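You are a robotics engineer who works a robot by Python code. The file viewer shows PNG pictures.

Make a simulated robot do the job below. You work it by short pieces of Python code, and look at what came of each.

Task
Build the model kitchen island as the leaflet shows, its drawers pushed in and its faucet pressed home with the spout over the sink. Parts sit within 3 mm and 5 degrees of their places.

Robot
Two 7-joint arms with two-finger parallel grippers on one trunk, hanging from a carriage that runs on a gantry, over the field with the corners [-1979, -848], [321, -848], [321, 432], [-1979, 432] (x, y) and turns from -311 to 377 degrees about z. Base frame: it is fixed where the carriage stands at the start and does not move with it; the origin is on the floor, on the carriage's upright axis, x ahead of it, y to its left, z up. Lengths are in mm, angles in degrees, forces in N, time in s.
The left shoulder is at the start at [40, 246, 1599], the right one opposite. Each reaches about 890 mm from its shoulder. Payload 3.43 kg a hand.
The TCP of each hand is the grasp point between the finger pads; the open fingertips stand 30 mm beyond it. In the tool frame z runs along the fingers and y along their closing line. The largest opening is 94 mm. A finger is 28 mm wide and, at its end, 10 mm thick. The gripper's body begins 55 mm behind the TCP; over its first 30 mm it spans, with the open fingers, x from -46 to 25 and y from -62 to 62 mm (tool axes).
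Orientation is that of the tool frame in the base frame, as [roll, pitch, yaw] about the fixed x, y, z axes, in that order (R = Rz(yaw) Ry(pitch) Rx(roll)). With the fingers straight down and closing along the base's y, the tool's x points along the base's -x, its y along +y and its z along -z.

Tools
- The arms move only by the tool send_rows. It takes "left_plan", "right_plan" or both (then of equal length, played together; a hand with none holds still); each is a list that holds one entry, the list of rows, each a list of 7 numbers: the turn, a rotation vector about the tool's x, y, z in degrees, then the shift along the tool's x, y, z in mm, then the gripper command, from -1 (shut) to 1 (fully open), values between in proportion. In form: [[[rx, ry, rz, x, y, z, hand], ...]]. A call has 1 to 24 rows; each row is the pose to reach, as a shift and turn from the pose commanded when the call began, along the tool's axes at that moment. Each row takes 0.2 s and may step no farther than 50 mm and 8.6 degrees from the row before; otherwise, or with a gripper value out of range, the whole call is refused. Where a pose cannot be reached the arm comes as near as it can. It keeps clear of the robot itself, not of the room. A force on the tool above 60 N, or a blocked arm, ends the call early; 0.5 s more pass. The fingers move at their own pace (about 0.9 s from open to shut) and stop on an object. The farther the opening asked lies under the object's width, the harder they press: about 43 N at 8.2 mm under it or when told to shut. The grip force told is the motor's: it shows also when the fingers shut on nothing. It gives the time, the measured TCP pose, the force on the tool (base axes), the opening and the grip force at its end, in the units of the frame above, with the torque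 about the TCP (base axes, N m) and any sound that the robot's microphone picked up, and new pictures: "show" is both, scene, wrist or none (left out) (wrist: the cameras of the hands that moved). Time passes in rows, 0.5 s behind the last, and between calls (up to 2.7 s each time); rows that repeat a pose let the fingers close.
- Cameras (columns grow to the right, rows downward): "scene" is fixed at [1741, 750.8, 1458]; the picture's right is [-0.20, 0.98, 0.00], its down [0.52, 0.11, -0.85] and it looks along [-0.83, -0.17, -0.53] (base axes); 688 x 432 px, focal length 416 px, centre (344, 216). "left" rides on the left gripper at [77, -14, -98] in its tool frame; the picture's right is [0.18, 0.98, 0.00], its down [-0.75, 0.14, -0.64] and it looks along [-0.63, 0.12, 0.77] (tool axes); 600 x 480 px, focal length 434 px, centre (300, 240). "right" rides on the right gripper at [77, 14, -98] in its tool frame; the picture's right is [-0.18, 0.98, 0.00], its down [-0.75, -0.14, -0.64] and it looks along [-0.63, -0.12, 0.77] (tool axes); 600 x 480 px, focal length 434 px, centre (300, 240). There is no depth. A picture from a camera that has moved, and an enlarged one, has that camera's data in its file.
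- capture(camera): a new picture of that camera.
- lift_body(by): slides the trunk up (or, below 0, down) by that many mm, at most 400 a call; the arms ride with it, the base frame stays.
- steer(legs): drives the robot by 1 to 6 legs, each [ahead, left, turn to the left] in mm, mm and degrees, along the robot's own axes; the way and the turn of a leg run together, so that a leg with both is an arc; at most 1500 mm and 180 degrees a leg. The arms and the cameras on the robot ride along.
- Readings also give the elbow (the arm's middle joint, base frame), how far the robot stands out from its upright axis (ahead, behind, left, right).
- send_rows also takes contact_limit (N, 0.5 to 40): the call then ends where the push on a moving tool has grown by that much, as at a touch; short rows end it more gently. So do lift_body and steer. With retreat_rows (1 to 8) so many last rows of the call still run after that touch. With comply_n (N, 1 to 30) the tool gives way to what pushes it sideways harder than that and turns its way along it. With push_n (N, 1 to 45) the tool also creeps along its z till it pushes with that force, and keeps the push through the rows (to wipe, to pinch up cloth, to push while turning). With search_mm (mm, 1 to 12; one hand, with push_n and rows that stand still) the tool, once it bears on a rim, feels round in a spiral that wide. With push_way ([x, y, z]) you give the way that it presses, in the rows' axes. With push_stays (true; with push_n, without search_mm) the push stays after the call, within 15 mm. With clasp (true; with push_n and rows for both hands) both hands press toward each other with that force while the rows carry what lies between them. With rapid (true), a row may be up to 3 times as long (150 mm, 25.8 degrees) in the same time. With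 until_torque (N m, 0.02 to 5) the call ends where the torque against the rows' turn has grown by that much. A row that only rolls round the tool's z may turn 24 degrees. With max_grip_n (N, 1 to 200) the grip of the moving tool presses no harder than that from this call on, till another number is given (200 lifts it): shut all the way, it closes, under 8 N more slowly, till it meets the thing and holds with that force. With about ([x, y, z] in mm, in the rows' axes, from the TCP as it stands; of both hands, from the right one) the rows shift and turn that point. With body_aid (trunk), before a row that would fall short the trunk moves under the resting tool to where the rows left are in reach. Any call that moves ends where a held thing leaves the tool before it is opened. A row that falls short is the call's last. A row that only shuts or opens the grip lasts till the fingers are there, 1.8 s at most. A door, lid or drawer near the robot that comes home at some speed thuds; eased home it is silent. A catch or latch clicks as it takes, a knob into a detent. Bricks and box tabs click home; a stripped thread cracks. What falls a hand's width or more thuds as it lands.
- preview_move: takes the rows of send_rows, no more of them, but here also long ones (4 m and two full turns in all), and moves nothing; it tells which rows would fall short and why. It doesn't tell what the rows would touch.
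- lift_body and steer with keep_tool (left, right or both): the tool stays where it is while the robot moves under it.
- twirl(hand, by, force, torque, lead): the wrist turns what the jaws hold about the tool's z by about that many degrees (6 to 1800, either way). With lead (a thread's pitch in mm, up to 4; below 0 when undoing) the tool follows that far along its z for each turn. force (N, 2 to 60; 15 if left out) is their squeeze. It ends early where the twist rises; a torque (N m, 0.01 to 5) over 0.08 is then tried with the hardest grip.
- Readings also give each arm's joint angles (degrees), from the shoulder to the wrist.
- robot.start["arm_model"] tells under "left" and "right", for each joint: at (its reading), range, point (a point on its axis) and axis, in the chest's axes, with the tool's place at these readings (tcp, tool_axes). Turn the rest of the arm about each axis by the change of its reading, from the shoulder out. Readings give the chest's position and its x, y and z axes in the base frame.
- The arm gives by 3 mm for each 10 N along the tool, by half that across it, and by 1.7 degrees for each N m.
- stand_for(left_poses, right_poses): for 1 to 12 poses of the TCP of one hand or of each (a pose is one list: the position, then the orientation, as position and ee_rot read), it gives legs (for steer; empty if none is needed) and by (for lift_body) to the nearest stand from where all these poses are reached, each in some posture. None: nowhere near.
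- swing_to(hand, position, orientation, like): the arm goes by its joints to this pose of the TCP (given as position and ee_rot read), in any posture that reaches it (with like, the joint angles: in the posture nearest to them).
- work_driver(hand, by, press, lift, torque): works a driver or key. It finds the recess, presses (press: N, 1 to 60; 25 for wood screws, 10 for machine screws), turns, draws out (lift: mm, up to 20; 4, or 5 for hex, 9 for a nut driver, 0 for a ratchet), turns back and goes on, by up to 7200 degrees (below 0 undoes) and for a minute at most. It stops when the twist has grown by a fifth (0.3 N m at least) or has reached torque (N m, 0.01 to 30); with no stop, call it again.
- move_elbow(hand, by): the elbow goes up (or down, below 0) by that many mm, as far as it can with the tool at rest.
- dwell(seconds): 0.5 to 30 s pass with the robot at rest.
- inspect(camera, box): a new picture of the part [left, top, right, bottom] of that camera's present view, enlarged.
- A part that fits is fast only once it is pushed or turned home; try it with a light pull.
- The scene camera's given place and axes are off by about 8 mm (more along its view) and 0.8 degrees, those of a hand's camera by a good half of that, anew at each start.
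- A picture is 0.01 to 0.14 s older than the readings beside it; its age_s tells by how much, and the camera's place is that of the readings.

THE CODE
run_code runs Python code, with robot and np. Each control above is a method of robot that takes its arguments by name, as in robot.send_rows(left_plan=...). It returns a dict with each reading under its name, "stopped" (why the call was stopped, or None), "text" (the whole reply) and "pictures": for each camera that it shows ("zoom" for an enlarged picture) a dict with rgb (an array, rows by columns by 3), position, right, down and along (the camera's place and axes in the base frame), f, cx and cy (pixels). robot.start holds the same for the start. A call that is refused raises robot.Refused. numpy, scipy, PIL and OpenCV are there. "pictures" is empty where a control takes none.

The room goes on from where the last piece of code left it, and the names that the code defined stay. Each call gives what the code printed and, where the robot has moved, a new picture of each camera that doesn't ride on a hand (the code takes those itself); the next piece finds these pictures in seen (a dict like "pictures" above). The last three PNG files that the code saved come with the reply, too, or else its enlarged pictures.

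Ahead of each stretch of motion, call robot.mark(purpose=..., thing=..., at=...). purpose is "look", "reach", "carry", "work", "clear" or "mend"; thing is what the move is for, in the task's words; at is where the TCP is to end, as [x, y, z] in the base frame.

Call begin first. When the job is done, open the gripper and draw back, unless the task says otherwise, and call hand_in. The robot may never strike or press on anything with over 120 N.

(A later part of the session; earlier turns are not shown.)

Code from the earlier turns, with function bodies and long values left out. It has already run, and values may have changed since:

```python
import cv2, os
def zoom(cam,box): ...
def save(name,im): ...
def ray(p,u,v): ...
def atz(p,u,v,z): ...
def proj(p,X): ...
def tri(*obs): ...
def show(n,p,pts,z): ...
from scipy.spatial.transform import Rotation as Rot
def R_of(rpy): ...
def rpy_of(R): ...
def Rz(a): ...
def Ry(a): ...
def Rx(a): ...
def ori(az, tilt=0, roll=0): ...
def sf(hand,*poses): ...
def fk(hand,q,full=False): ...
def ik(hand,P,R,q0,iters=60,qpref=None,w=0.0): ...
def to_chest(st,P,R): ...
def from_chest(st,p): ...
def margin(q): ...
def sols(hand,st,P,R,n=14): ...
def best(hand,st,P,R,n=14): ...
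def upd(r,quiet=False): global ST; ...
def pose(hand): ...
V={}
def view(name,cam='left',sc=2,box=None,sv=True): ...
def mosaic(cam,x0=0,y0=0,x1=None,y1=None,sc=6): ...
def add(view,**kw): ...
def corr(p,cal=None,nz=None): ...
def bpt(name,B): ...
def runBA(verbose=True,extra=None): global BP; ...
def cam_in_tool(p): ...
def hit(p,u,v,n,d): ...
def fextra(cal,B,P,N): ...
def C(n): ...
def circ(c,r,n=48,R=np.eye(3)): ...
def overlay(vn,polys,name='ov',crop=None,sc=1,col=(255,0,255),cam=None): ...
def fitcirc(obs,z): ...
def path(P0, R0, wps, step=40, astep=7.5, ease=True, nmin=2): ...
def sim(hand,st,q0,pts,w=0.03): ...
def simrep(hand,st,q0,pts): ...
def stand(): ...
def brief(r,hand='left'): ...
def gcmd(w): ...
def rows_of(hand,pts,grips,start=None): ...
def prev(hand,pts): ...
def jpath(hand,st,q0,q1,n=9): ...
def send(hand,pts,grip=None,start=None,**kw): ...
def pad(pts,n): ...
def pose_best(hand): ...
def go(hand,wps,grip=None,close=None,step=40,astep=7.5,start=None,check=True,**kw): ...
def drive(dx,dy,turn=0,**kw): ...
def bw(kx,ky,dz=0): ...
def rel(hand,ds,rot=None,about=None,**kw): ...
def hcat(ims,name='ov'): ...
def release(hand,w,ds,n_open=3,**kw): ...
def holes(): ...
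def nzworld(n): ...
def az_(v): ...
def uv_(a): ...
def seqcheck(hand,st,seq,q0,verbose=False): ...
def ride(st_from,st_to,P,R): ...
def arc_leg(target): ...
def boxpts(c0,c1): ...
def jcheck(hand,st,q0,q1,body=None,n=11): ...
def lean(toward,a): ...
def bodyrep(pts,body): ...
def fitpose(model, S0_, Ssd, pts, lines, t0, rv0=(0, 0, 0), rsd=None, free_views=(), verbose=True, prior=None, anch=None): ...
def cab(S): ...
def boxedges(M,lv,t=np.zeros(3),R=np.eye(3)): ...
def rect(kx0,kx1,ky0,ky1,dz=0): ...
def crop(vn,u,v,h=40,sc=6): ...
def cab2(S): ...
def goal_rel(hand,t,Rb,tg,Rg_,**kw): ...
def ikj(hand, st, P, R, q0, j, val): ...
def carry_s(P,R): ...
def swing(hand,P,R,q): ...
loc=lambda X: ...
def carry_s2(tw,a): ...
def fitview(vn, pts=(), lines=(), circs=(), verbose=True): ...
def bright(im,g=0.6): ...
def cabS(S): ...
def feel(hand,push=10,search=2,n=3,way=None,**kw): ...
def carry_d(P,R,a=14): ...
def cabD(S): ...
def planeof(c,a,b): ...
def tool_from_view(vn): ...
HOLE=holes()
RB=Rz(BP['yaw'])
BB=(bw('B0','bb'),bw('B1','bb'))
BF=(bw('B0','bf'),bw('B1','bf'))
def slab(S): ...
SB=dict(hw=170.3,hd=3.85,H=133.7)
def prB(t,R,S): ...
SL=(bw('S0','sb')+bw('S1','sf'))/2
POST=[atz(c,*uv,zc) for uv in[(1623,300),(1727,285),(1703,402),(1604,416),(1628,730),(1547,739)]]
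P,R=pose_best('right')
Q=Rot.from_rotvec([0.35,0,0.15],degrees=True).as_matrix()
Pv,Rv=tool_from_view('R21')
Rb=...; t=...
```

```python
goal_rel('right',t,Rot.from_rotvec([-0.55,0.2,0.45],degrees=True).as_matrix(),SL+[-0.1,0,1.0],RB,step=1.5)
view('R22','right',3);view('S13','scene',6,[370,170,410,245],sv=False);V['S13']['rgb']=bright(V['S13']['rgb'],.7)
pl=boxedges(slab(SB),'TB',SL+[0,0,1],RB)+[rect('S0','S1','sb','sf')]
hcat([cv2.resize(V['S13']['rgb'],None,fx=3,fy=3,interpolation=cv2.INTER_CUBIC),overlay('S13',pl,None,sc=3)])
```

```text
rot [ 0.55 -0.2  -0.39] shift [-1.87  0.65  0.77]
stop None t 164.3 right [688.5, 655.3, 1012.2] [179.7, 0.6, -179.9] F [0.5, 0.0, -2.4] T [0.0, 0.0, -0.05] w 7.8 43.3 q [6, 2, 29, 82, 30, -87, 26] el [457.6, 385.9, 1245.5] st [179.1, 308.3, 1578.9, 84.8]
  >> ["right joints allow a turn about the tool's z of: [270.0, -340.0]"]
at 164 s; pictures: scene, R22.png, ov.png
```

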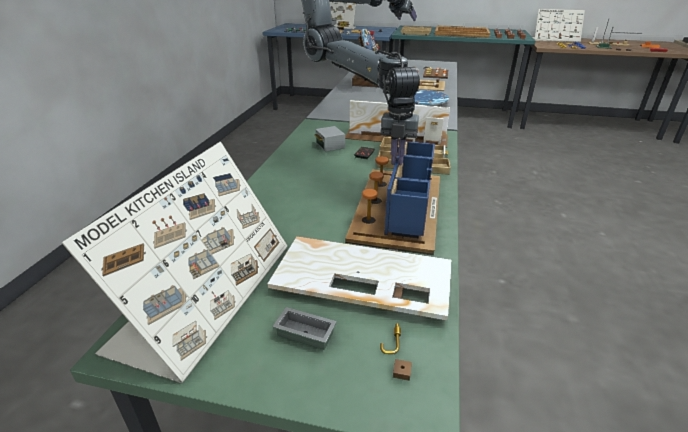

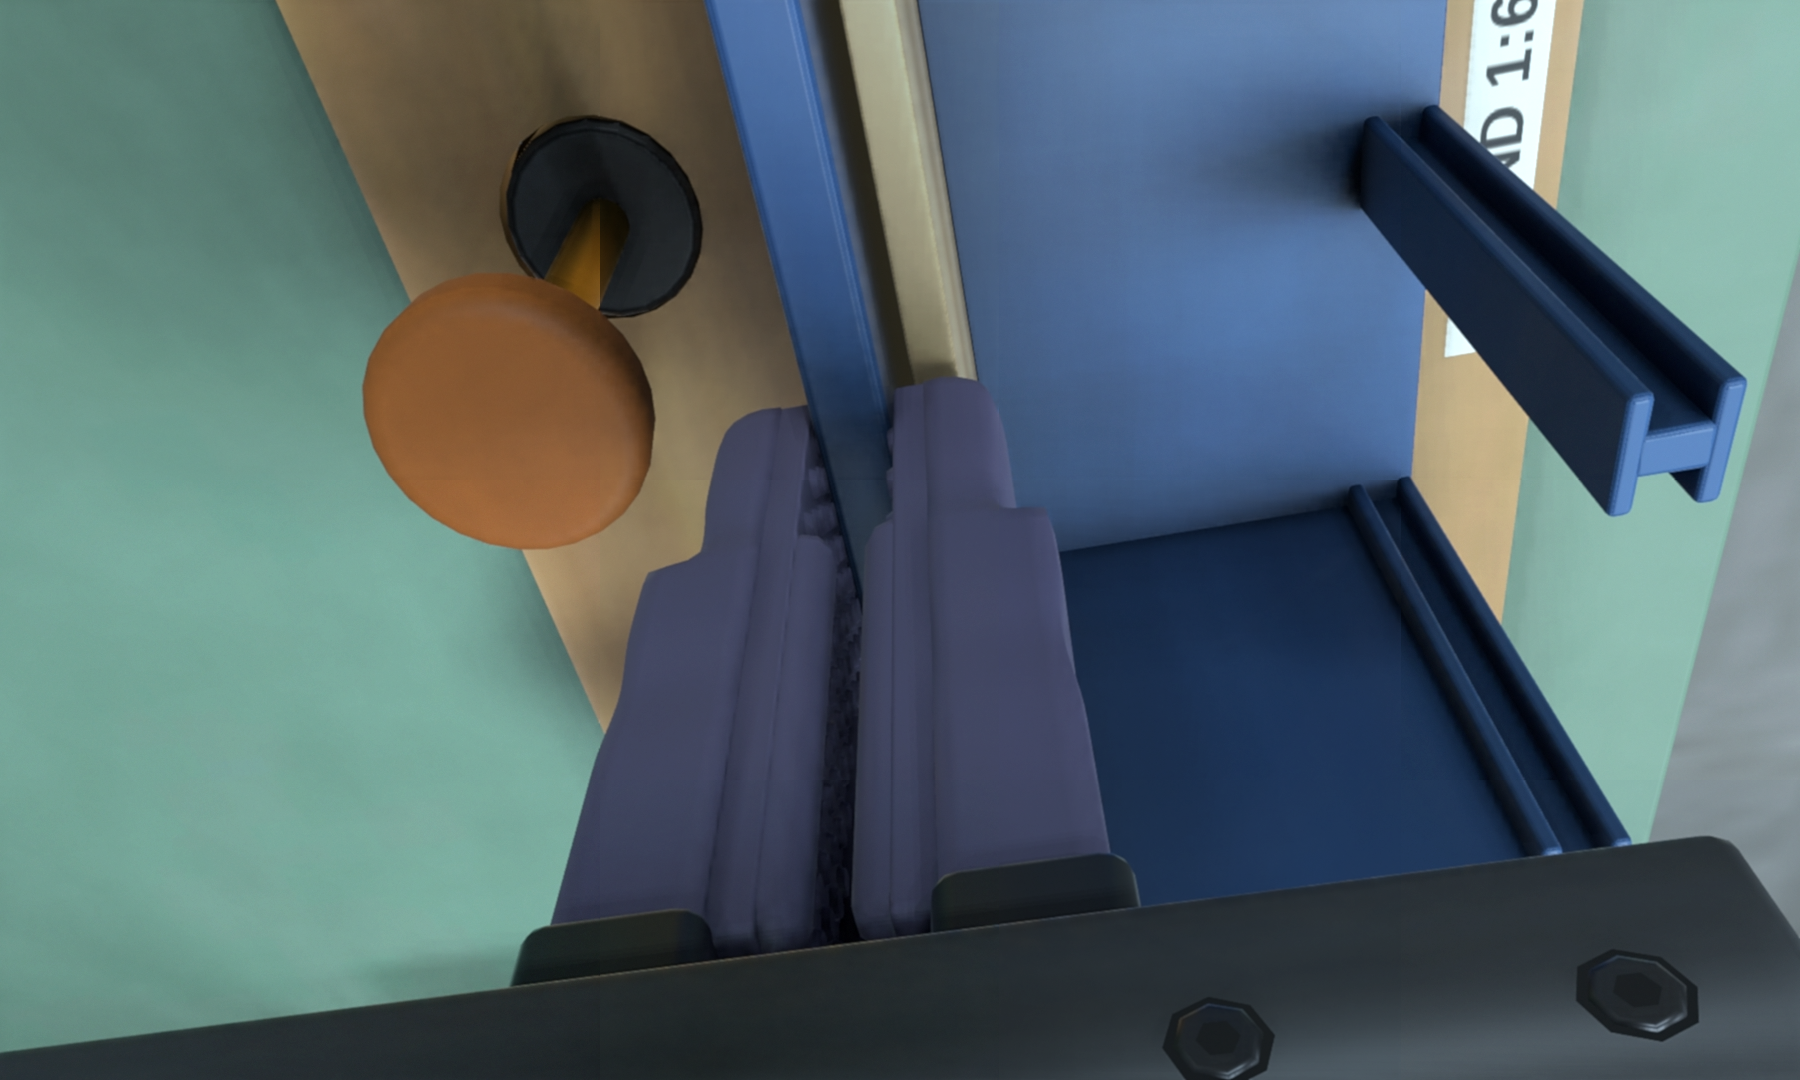

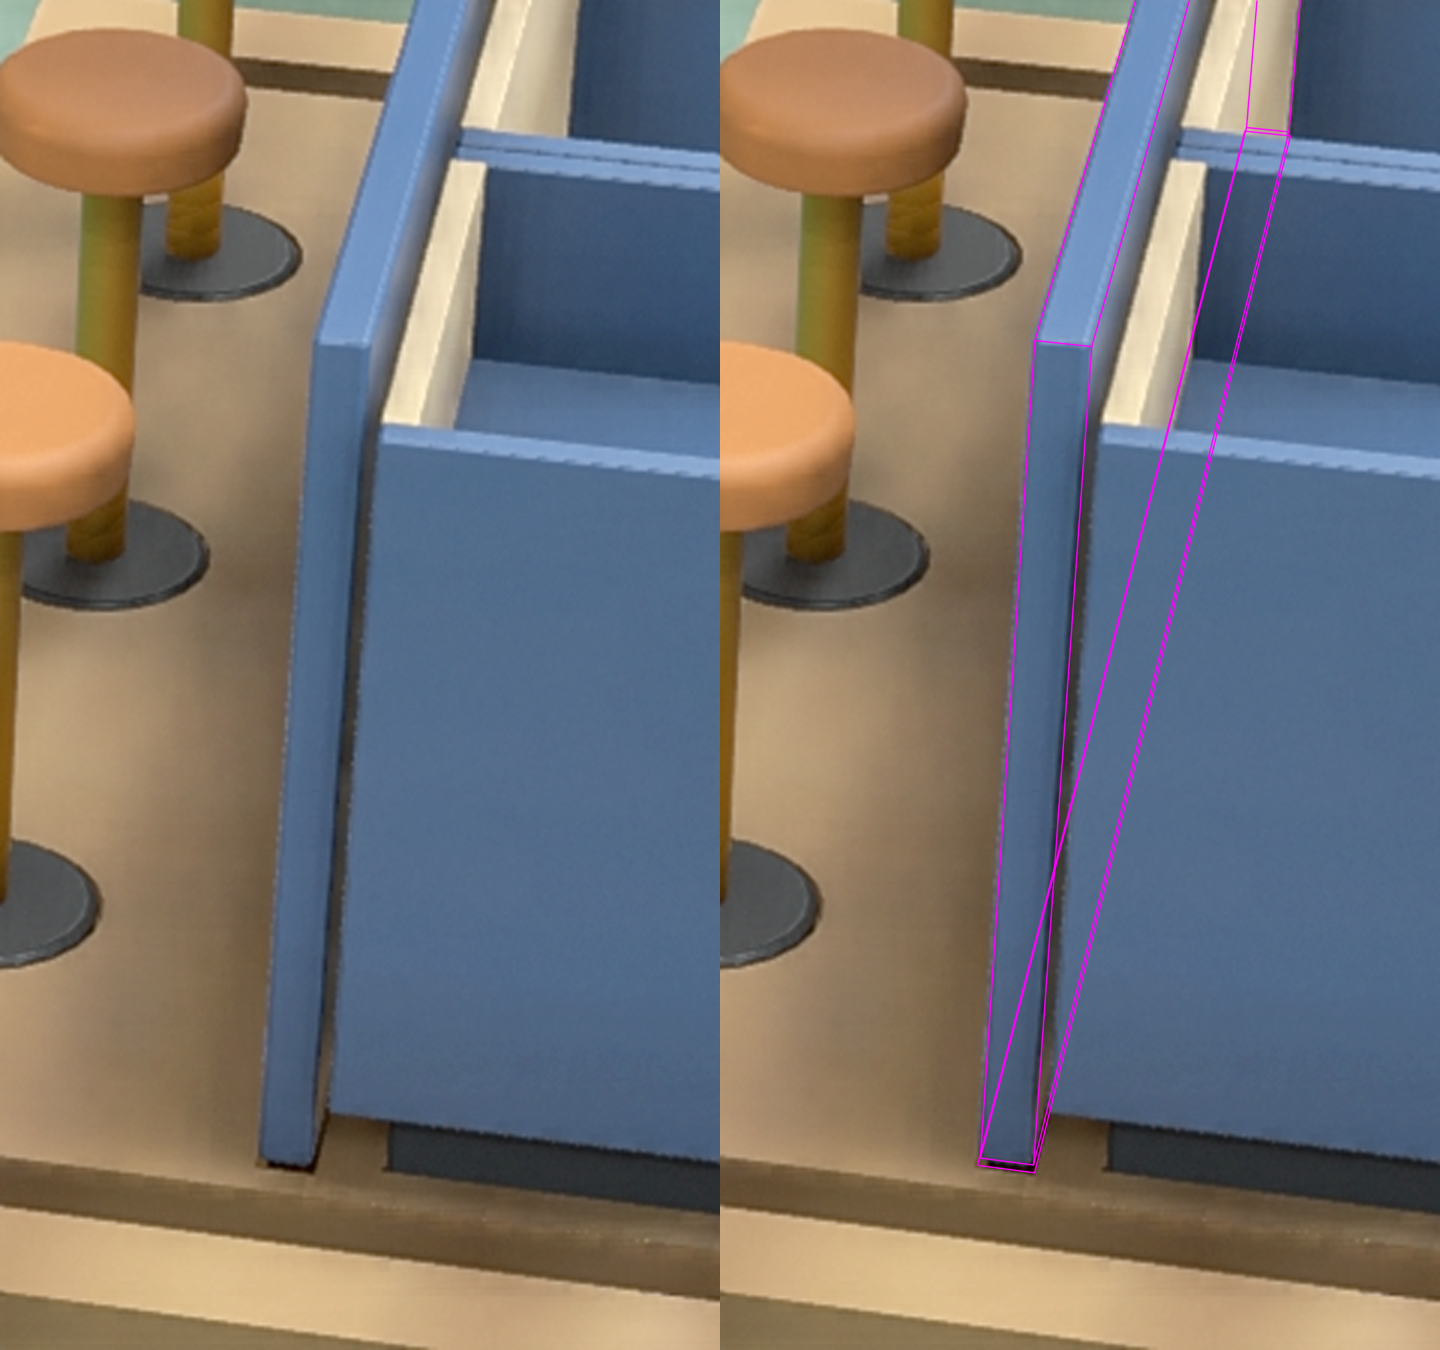

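```python
rel('right',[[-0.3,0,-4.2]],step=1.6,contact_limit=6)
view('S13','scene',6,[370,170,410,245],sv=False);view('S14','scene',6,[380,130,420,200],sv=False)
hcat([cv2.resize(bright(V[n]['rgb'],.7),None,fx=3,fy=3,interpolation=cv2.INTER_CUBIC) for n in('S13','S14')])
```

```text
stop None t 165.3 right [688.6, 654.3, 1011.5] [179.7, 0.6, -179.9] F [-0.4, 0.3, 0.8] T [0.09, 0.05, -0.11] w 7.8 42.6 q [6, 2, 29, 82, 30, -87, 26] el [460.9, 388.5, 1250.1] st [179.2, 308.4, 1578.9, 84.8]
  >> ["right joints allow a turn about the tool's z of: [270.0, -340.0]"]
at 165 s; pictures: scene, ov.png
```

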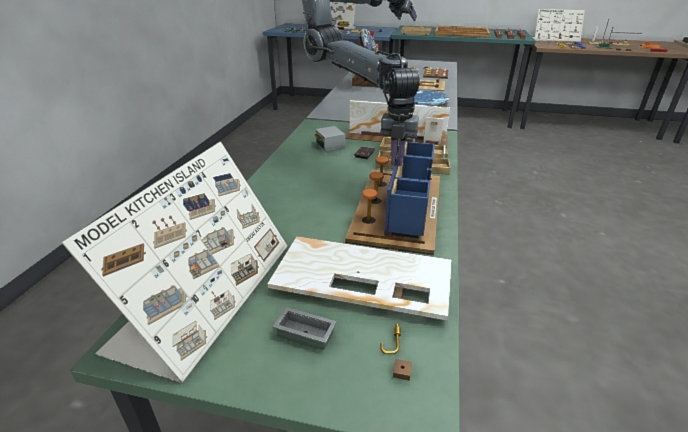

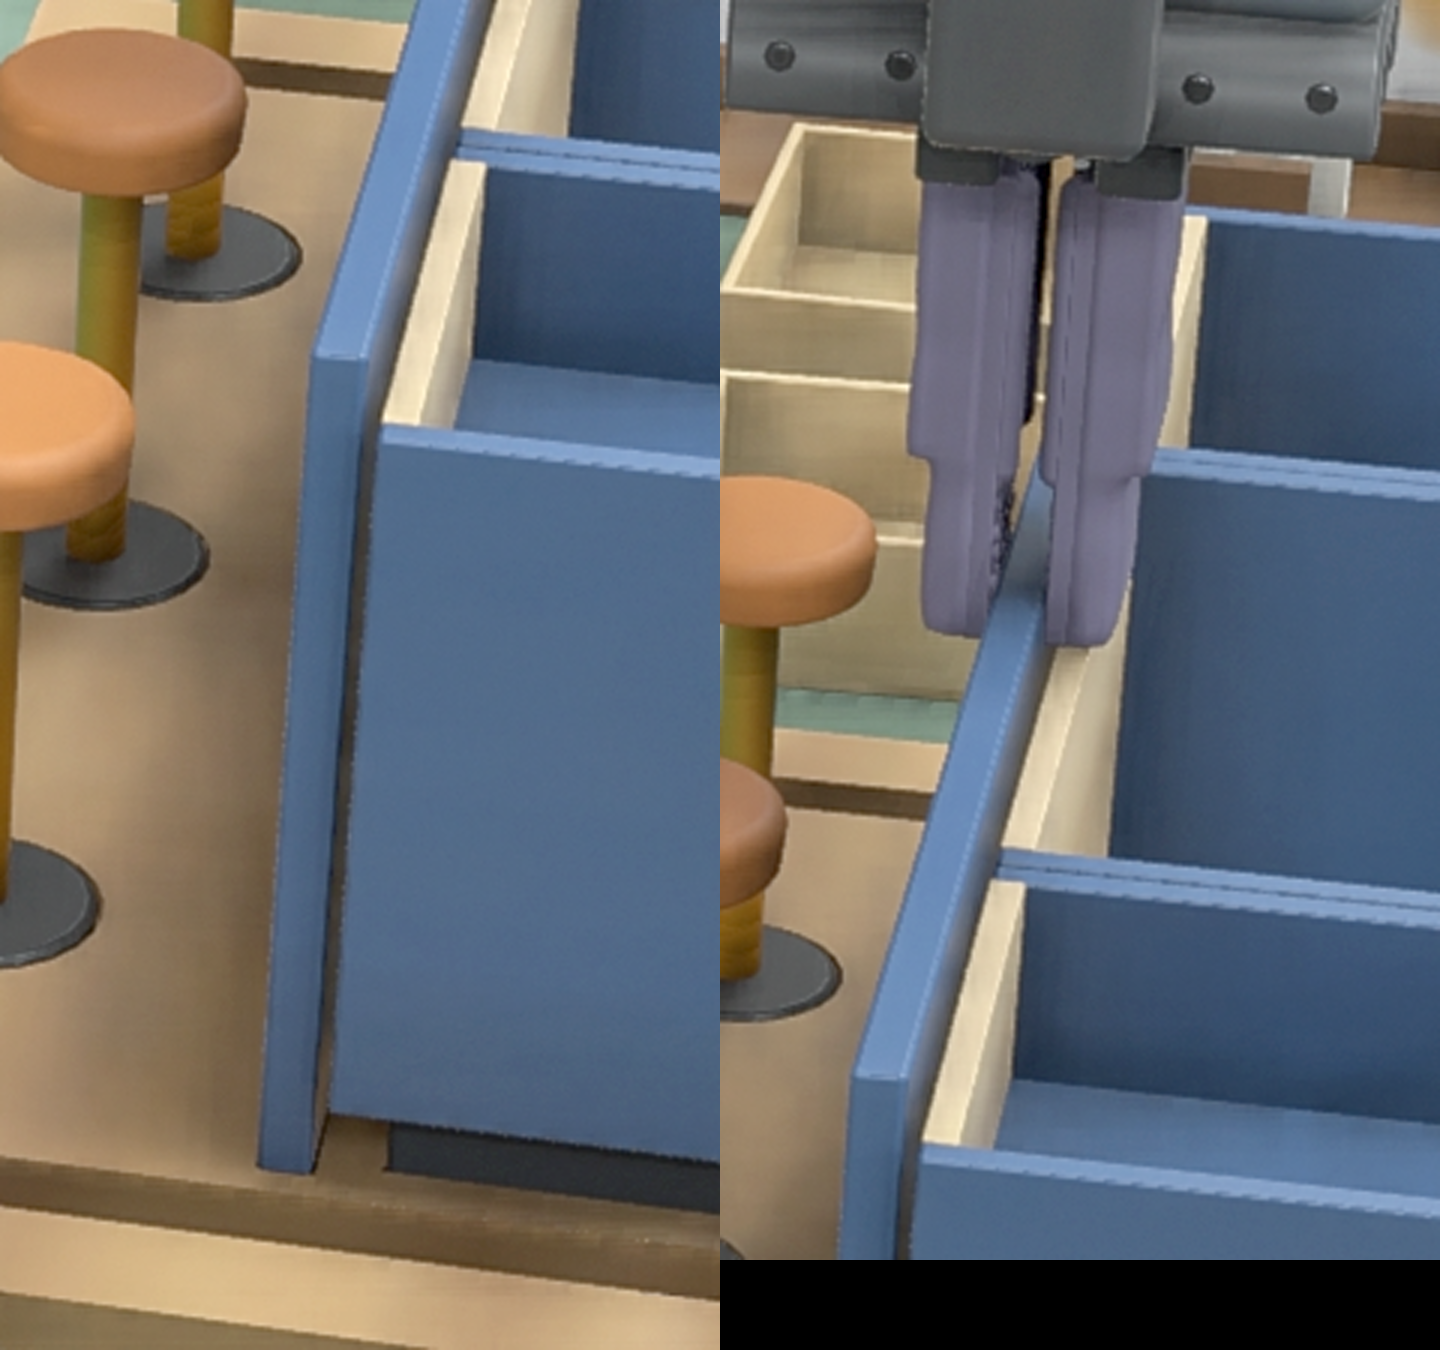

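```python
P,R=pose_best('right');send('right',[(P,R),(P,R)],gcmd(12.5),start=(P,R))
view('S13','scene',6,[370,170,410,245],sv=False);view('S14','scene',6,[380,130,420,200],sv=False)
hcat([cv2.resize(bright(V[n]['rgb'],.7),None,fx=2,fy=2,interpolation=cv2.INTER_CUBIC) for n in('S13','S14')])
```

```text
stop None t 166.1 right [688.9, 656.6, 1010.1] [179.7, 0.5, -180.0] F [-0.1, 1.2, 1.9] T [0.03, 0.04, -0.02] w 12.4 0.4 q [6, 2, 29, 81, 30, -87, 26] el [460.3, 387.5, 1249.1] st [179.3, 308.6, 1578.9, 84.8]
  >> ["right joints allow a turn about the tool's z of: [270.0, -340.0]"]
at 166 s; pictures: scene, ov.png
```

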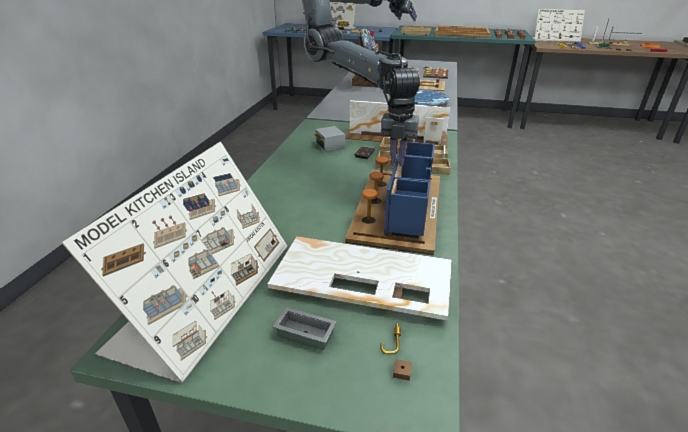

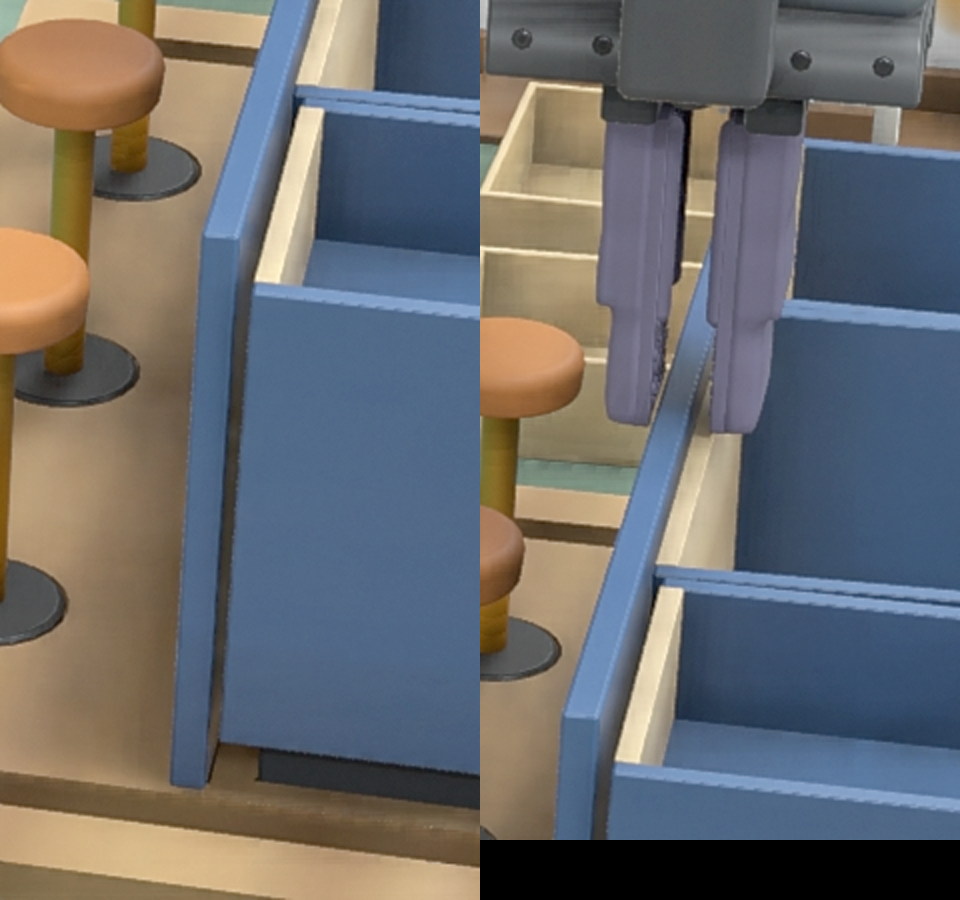

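```python
view('R23','right',3)
V['S13']['rgb']=bright(V['S13']['rgb'],.7)
pl=boxedges(slab(SB),'TB',SL+[0,0,-10],RB)+[rect('S0','S1','sb','sf')]
hcat([overlay('S13',pl,None,sc=3),overlay('S13',[rect('S0','S1','sb','sf')],None,[60,350,150,420],8)])
```

```text
at 166 s; pictures: R23.png, ov.png
```

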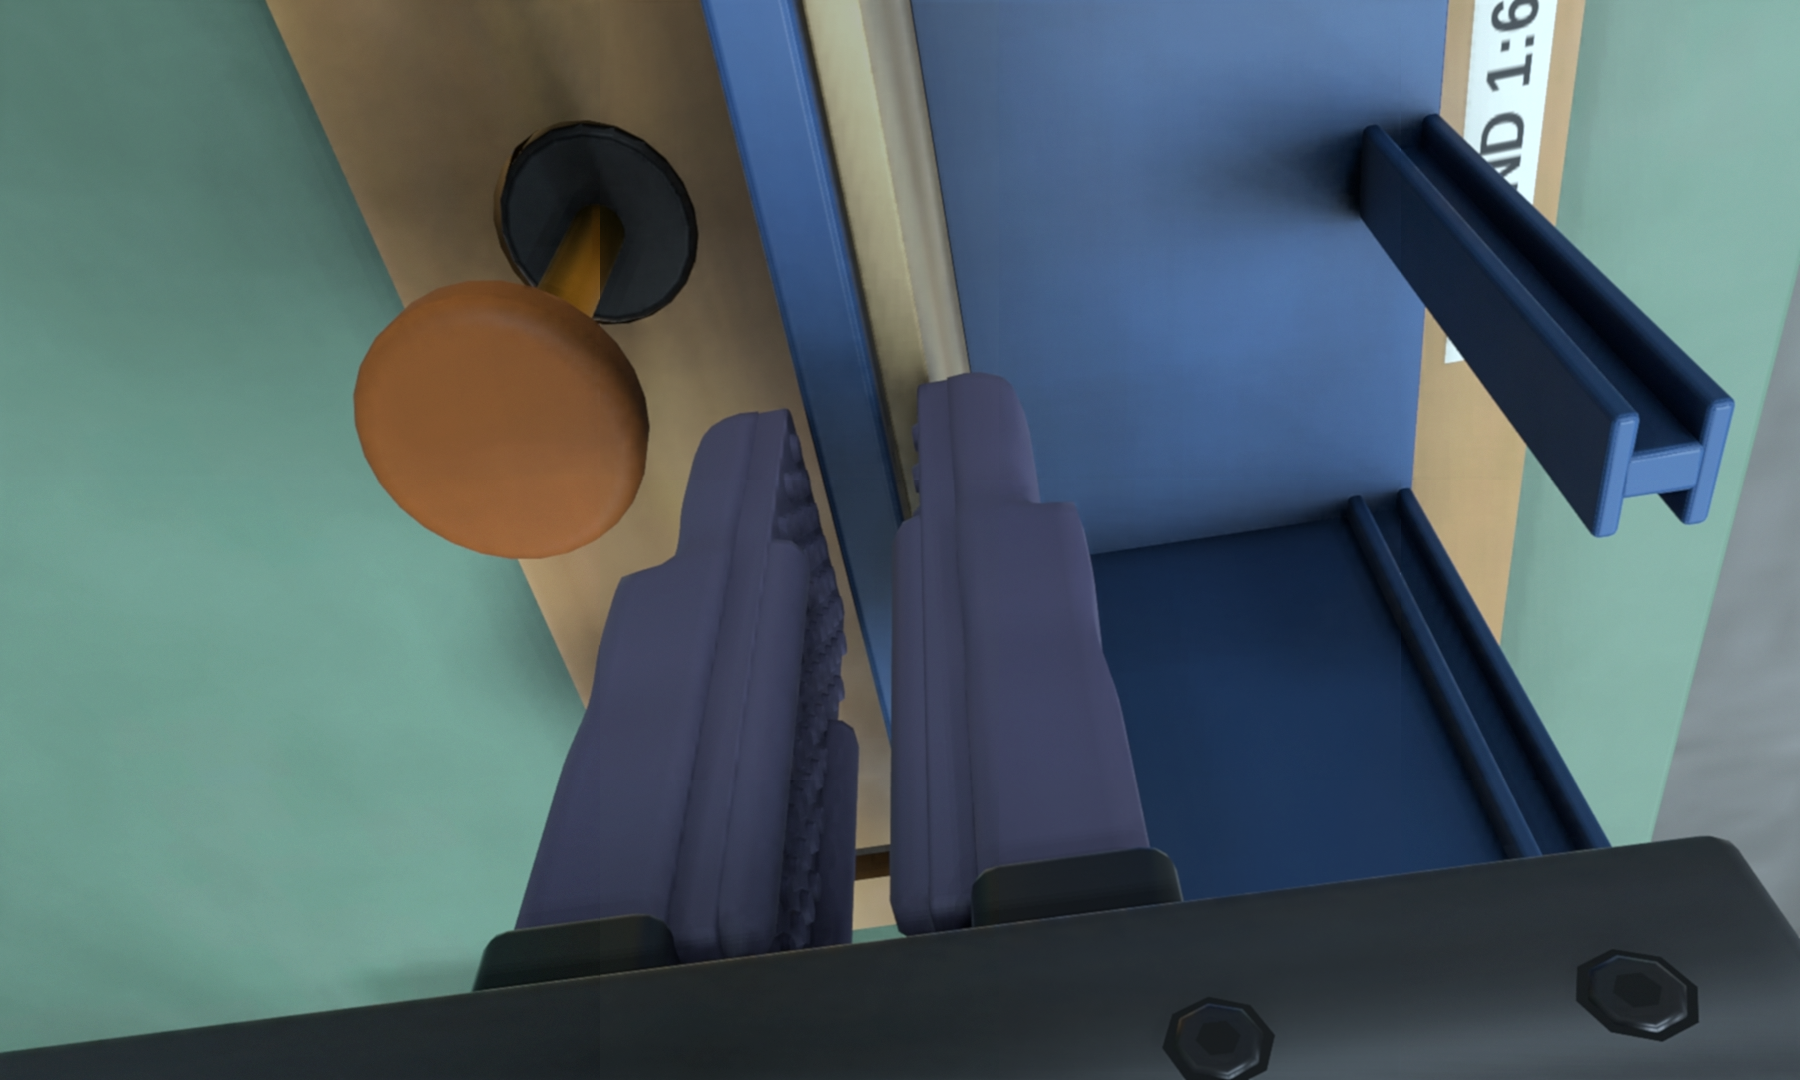

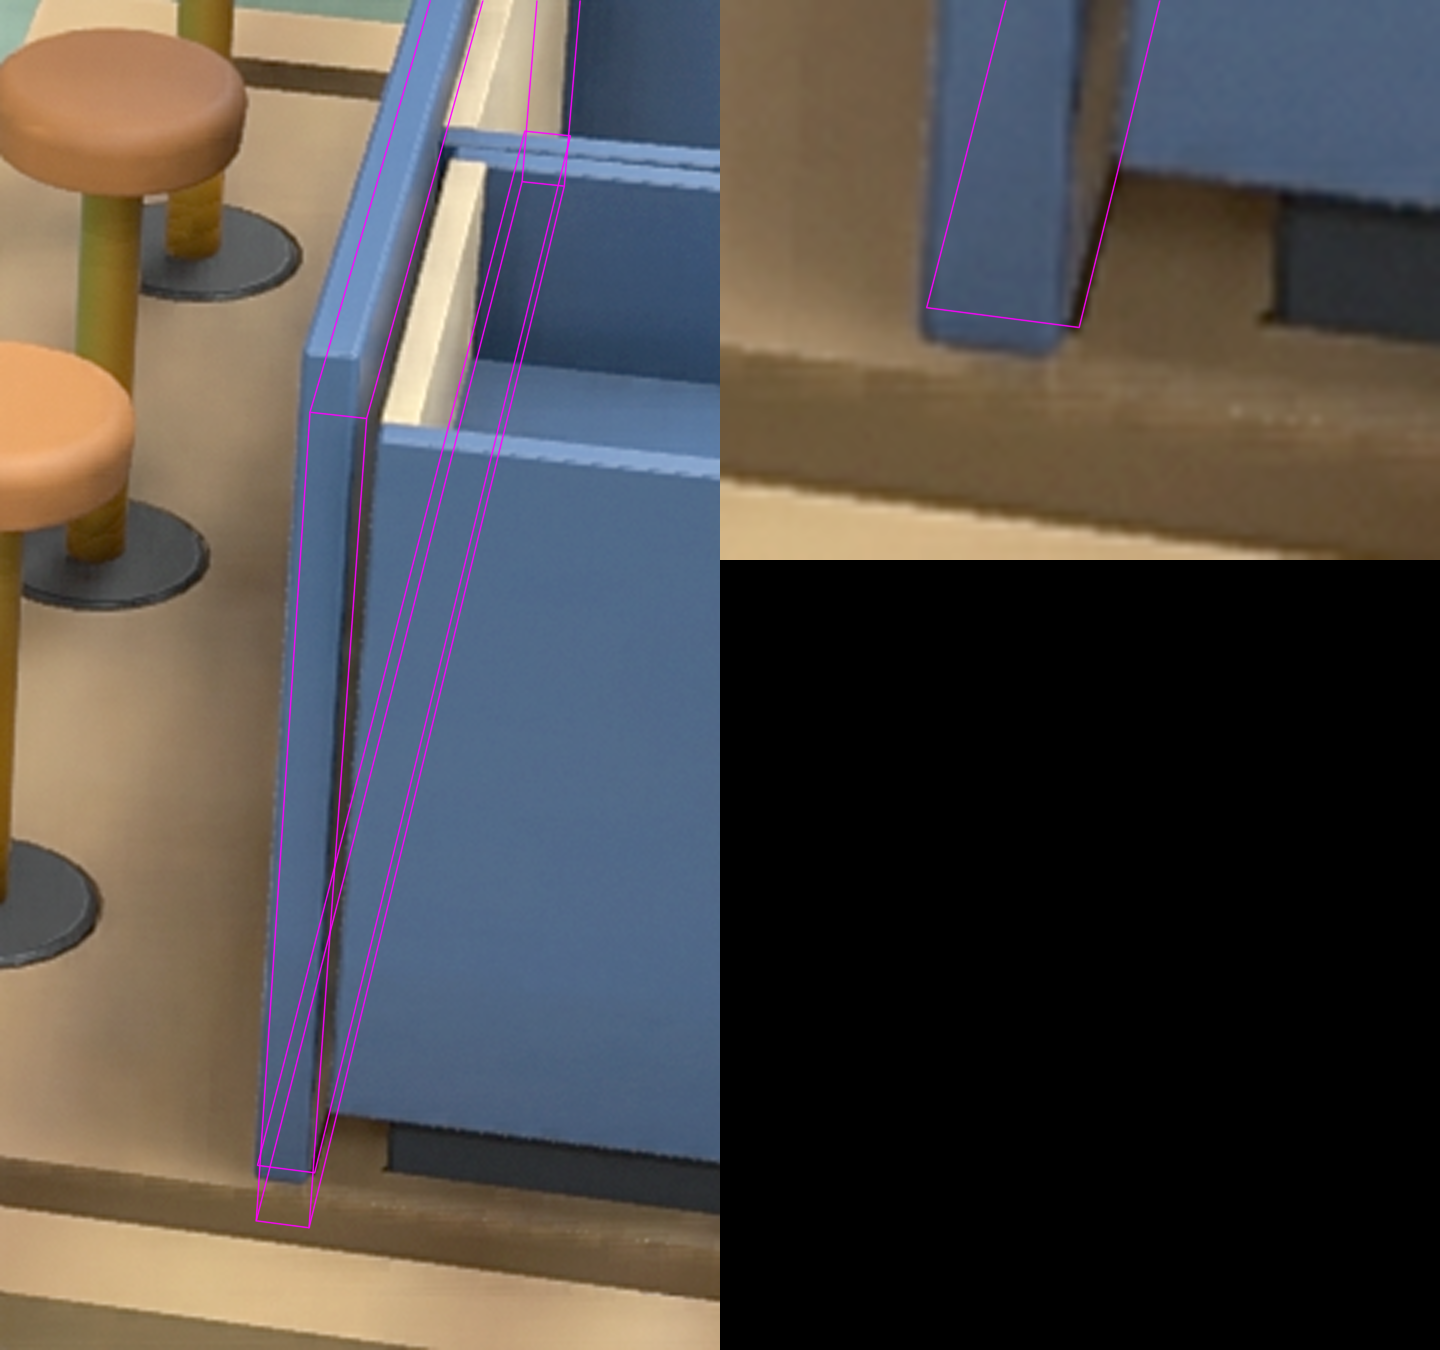

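```python
P,R=pose_best('right')
robot.mark(purpose='mend',thing='back panel',at=[872,647,1000])
go('right',[(P+[4,0,20],R),([860,649,1034],ori(0)),([884,647,1022],ori(0)),([884,647,1000],ori(0))],grip=[gcmd(12.5),gcmd(12.5),-1,-1],step=35)
view('R24','right',3);view('S13','scene',6,[365,160,415,245],sv=False);V['S13']['rgb']=bright(V['S13']['rgb'],.7)
overlay('S13',pl,'ov',sc=2.5);
```

```text
stop None t 168.2 right [882.7, 645.9, 997.9] [179.8, -0.3, -180.0] F [-0.1, 0.1, -0.2] T [-0.03, -0.02, 0.01] w 0.0 29.9 q [27, 24, 47, 38, 16, -73, 19] el [598.9, 466.6, 1322.6] st [179.1, 308.4, 1578.9, 84.8]
  >> ["right joints allow a turn about the tool's z of: [190.0, -260.0]"]
at 168 s; pictures: scene, R24.png, ov.png
```

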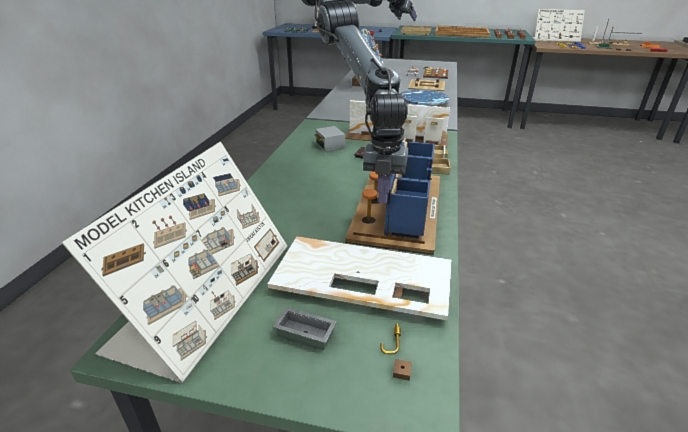

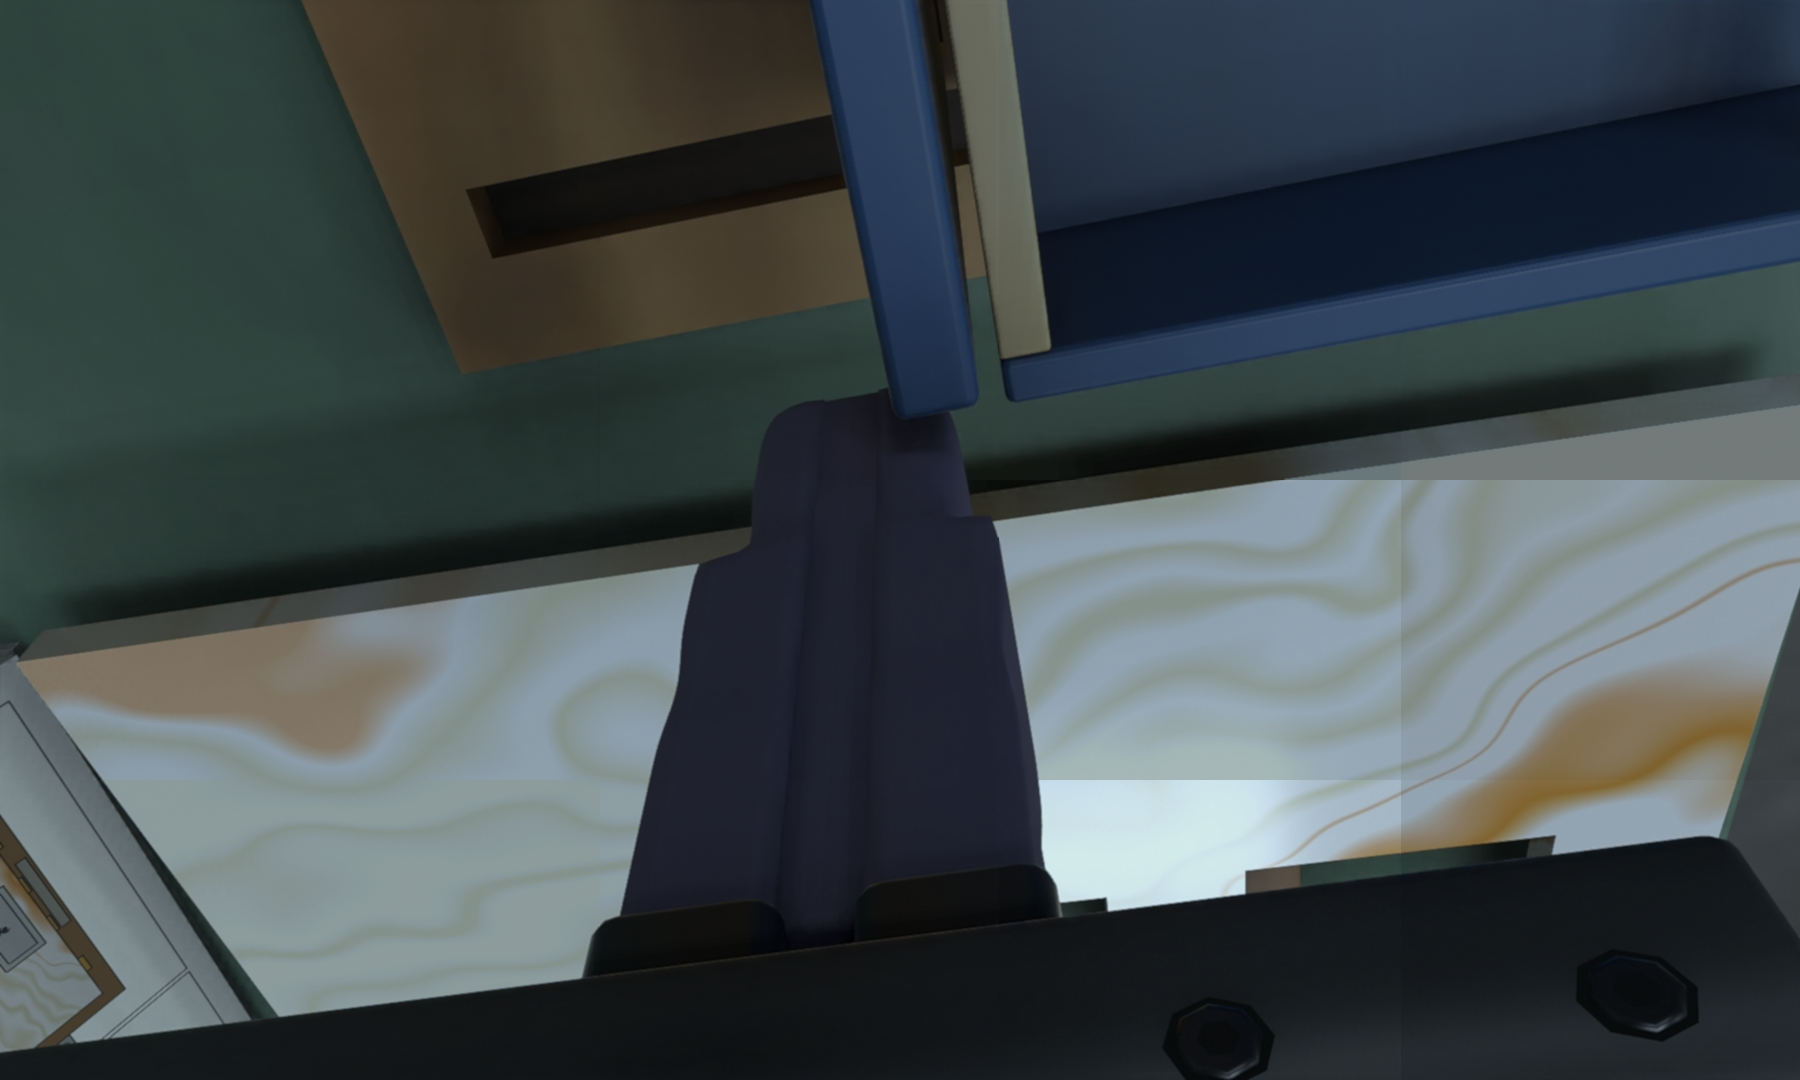

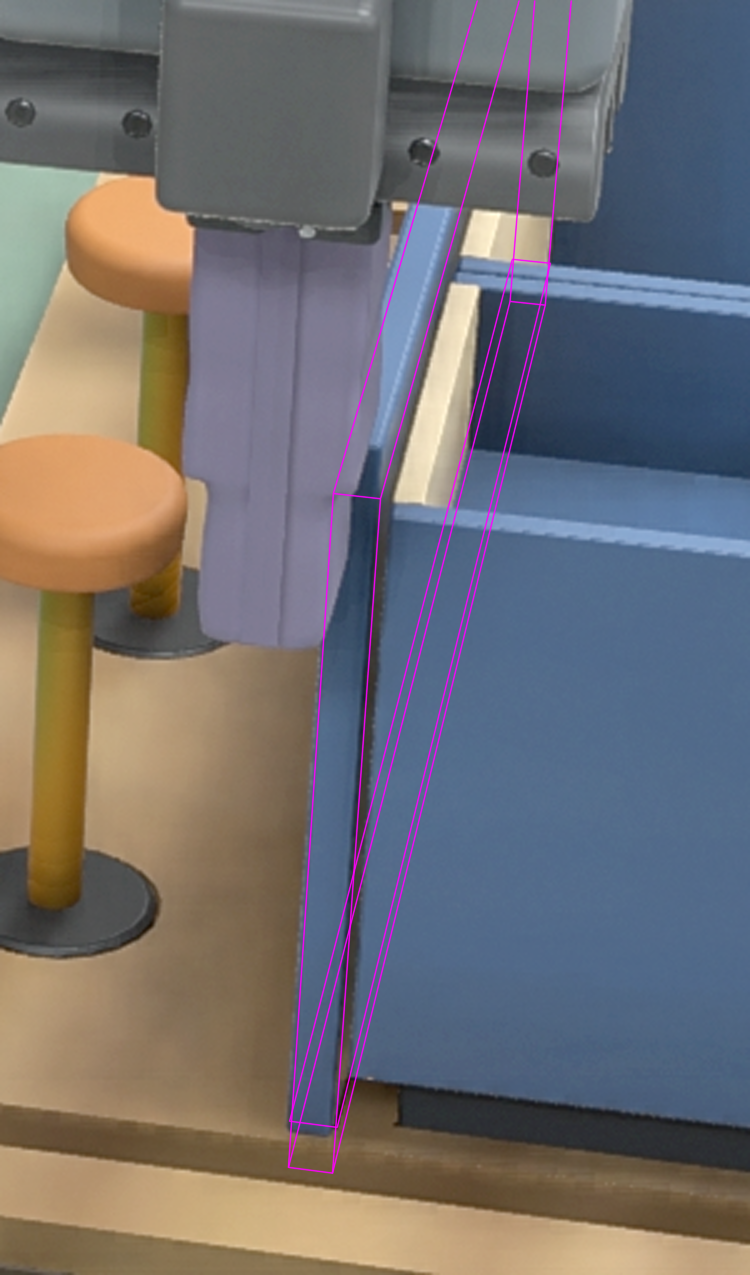

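```python
c=C('R24');print(atz(c,900,420,989.3).round(1),atz(c,978,404,989.3).round(1),atz(c,1010,402,980.1).round(1),pose_best('right')[0].round(1))
rel('right',[[-5,1.8,0],[-11.5,1.8,0]],step=2.5,contact_limit=4)
view('S13','scene',6,[365,160,415,245],sv=False);V['S13']['rgb']=bright(V['S13']['rgb'],.7)
overlay('S13',pl,'ov',sc=2.5);
```

```text
[860.9 653.3 989.3] [860.7 660.5 989.3] [865.6 663.3 980.1] [882.5 646.3 997.7]
stop None t 169.9 right [873.7, 646.9, 996.7] [179.8, 0.0, -180.0] F [2.8, 0.1, -0.2] T [0.01, -0.07, -0.01] w 0.0 30.3 q [26, 22, 46, 42, 17, -74, 19] el [590.0, 464.2, 1314.3] st [179.4, 308.4, 1578.9, 84.8]
  >> ["right joints allow a turn about the tool's z of: [200.0, -270.0]"]
at 170 s; pictures: scene, ov.png
```

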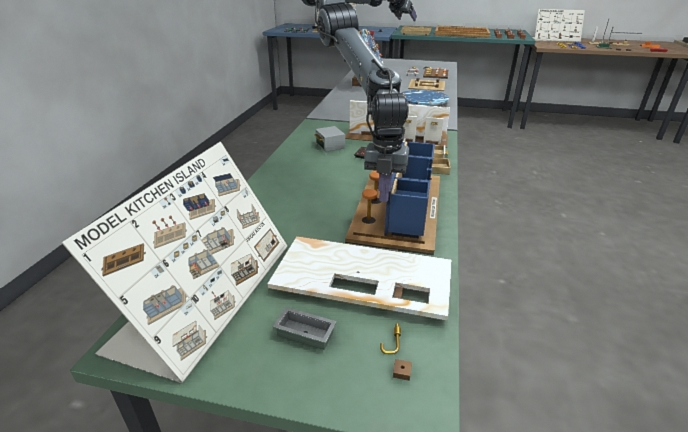

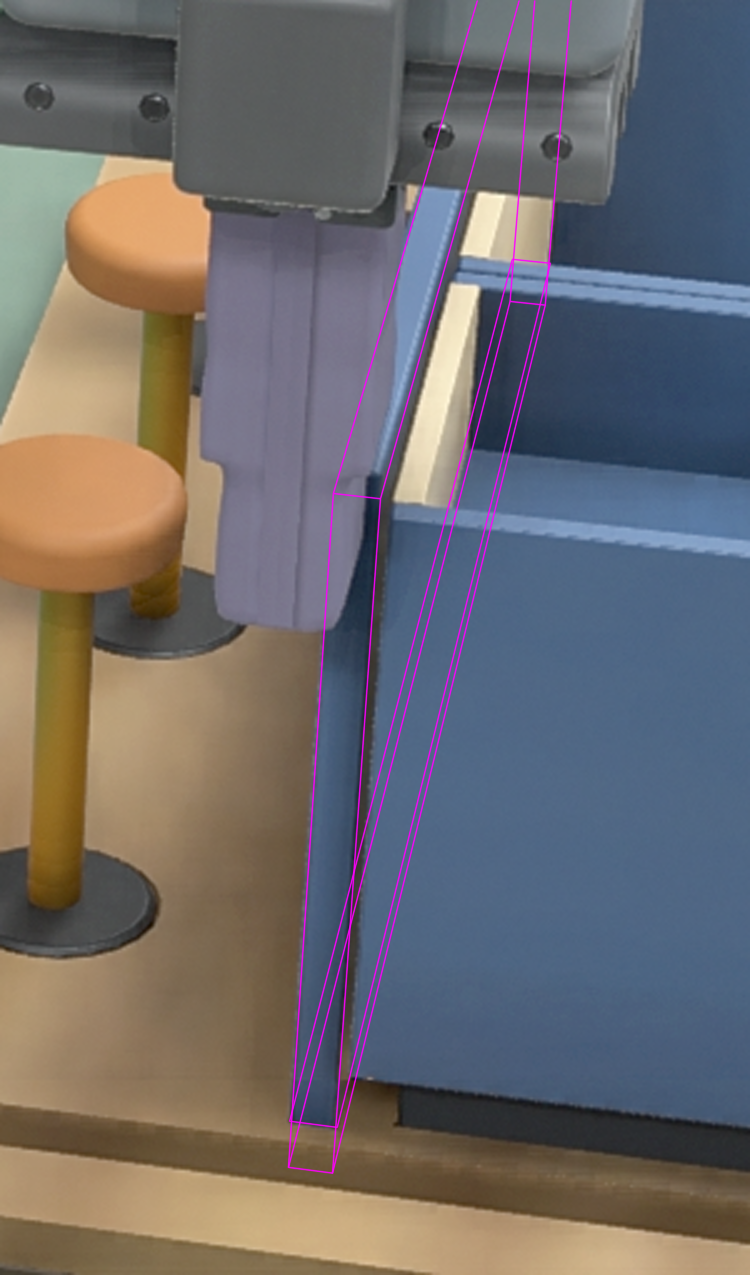

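```python
P,R=pose_best('right')
robot.mark(purpose='clear',thing='back panel',at=[880,645,1040])
go('right',[(P+[9,-1,1],R),(P+[10,-1,45],R)],grip=[-1,-1,gcmd(20)],step=18)
view('S13','scene',6,[365,130,440,245],sv=False);V['S13']['rgb']=bright(V['S13']['rgb'],.7)
overlay('S13',pl[:1],'ov',sc=2);
```

```text
stop None t 171.5 right [882.1, 646.6, 1042.6] [179.7, -0.1, -179.9] F [0.1, 0.2, -0.5] T [0.02, 0.0, 0.03] w 20.1 0.0 q [24, 22, 45, 52, 19, -83, 17] el [585.1, 457.8, 1308.2] st [179.2, 308.4, 1578.9, 84.8]
  >> ["right joints allow a turn about the tool's z of: [270.0, -290.0]"]
at 172 s; pictures: scene, ov.png
```

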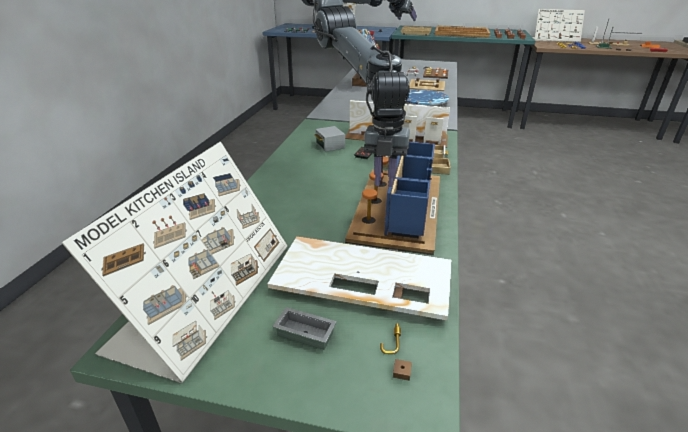

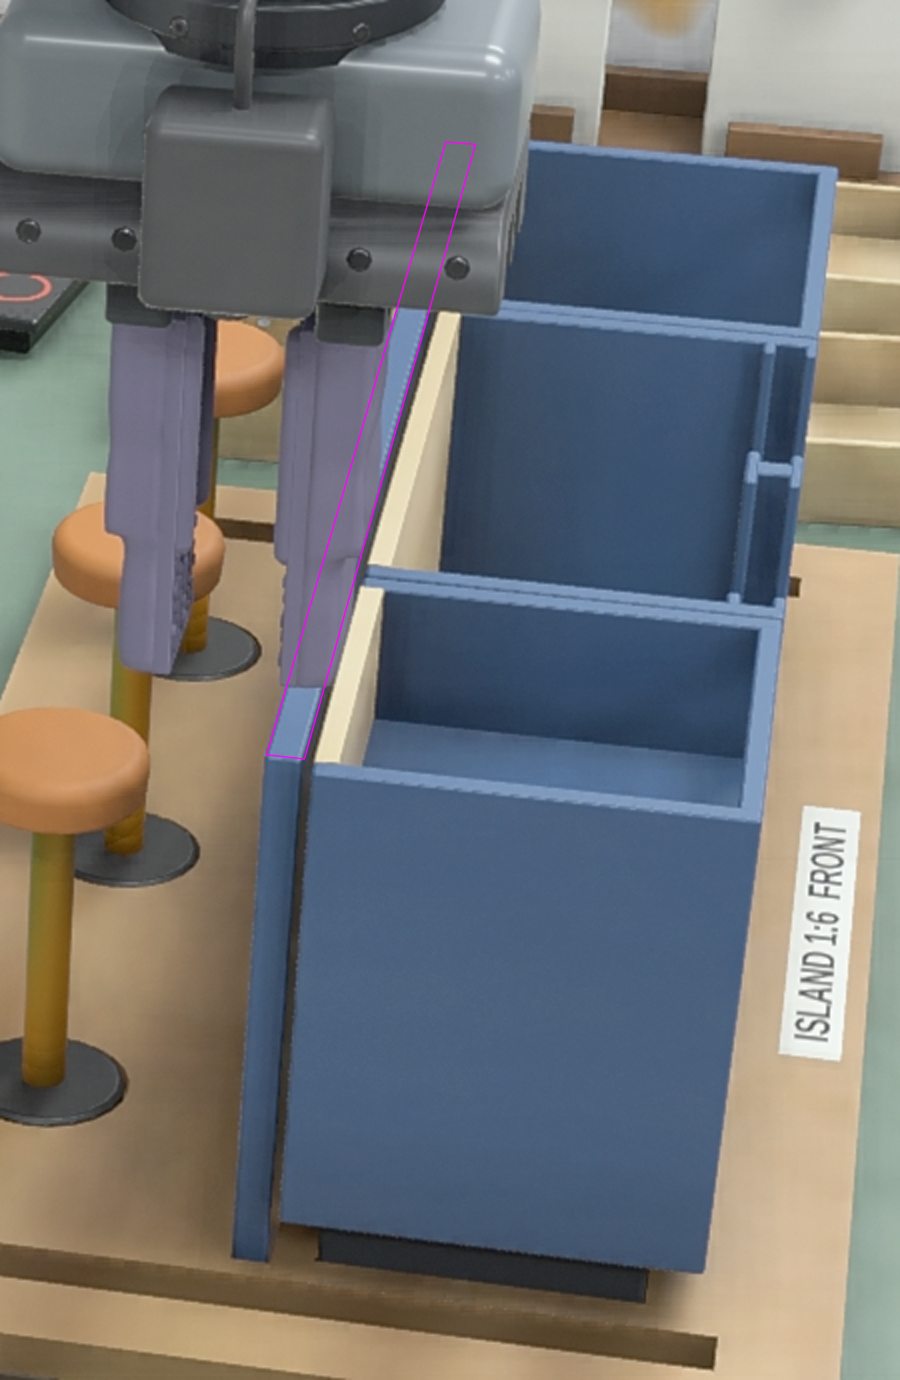

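```python
GdA=np.array([168.2,641.7,965.2])
robot.mark(purpose='reach',thing='door',at=GdA.round().tolist())
go('right',[([500,645,1050],ori(45)),(GdA+[0,0,58],ori(90))],grip=gcmd(18),step=45)
view('R25','right',3);
```

```text
stop None t 175.5 right [169.5, 644.5, 1024.6] [-180.0, -0.3, -90.1] F [-0.7, 0.1, 0.0] T [0.03, -0.02, -0.01] w 18.0 0.1 q [2, -2, -46, 87, 10, -91, 31] el [393.8, 365.1, 1242.1] st [179.1, 308.4, 1578.9, 84.8]
  >> ["right joints allow a turn about the tool's z of: [110.0, -290.0]"]
at 176 s; pictures: scene, R25.png
```

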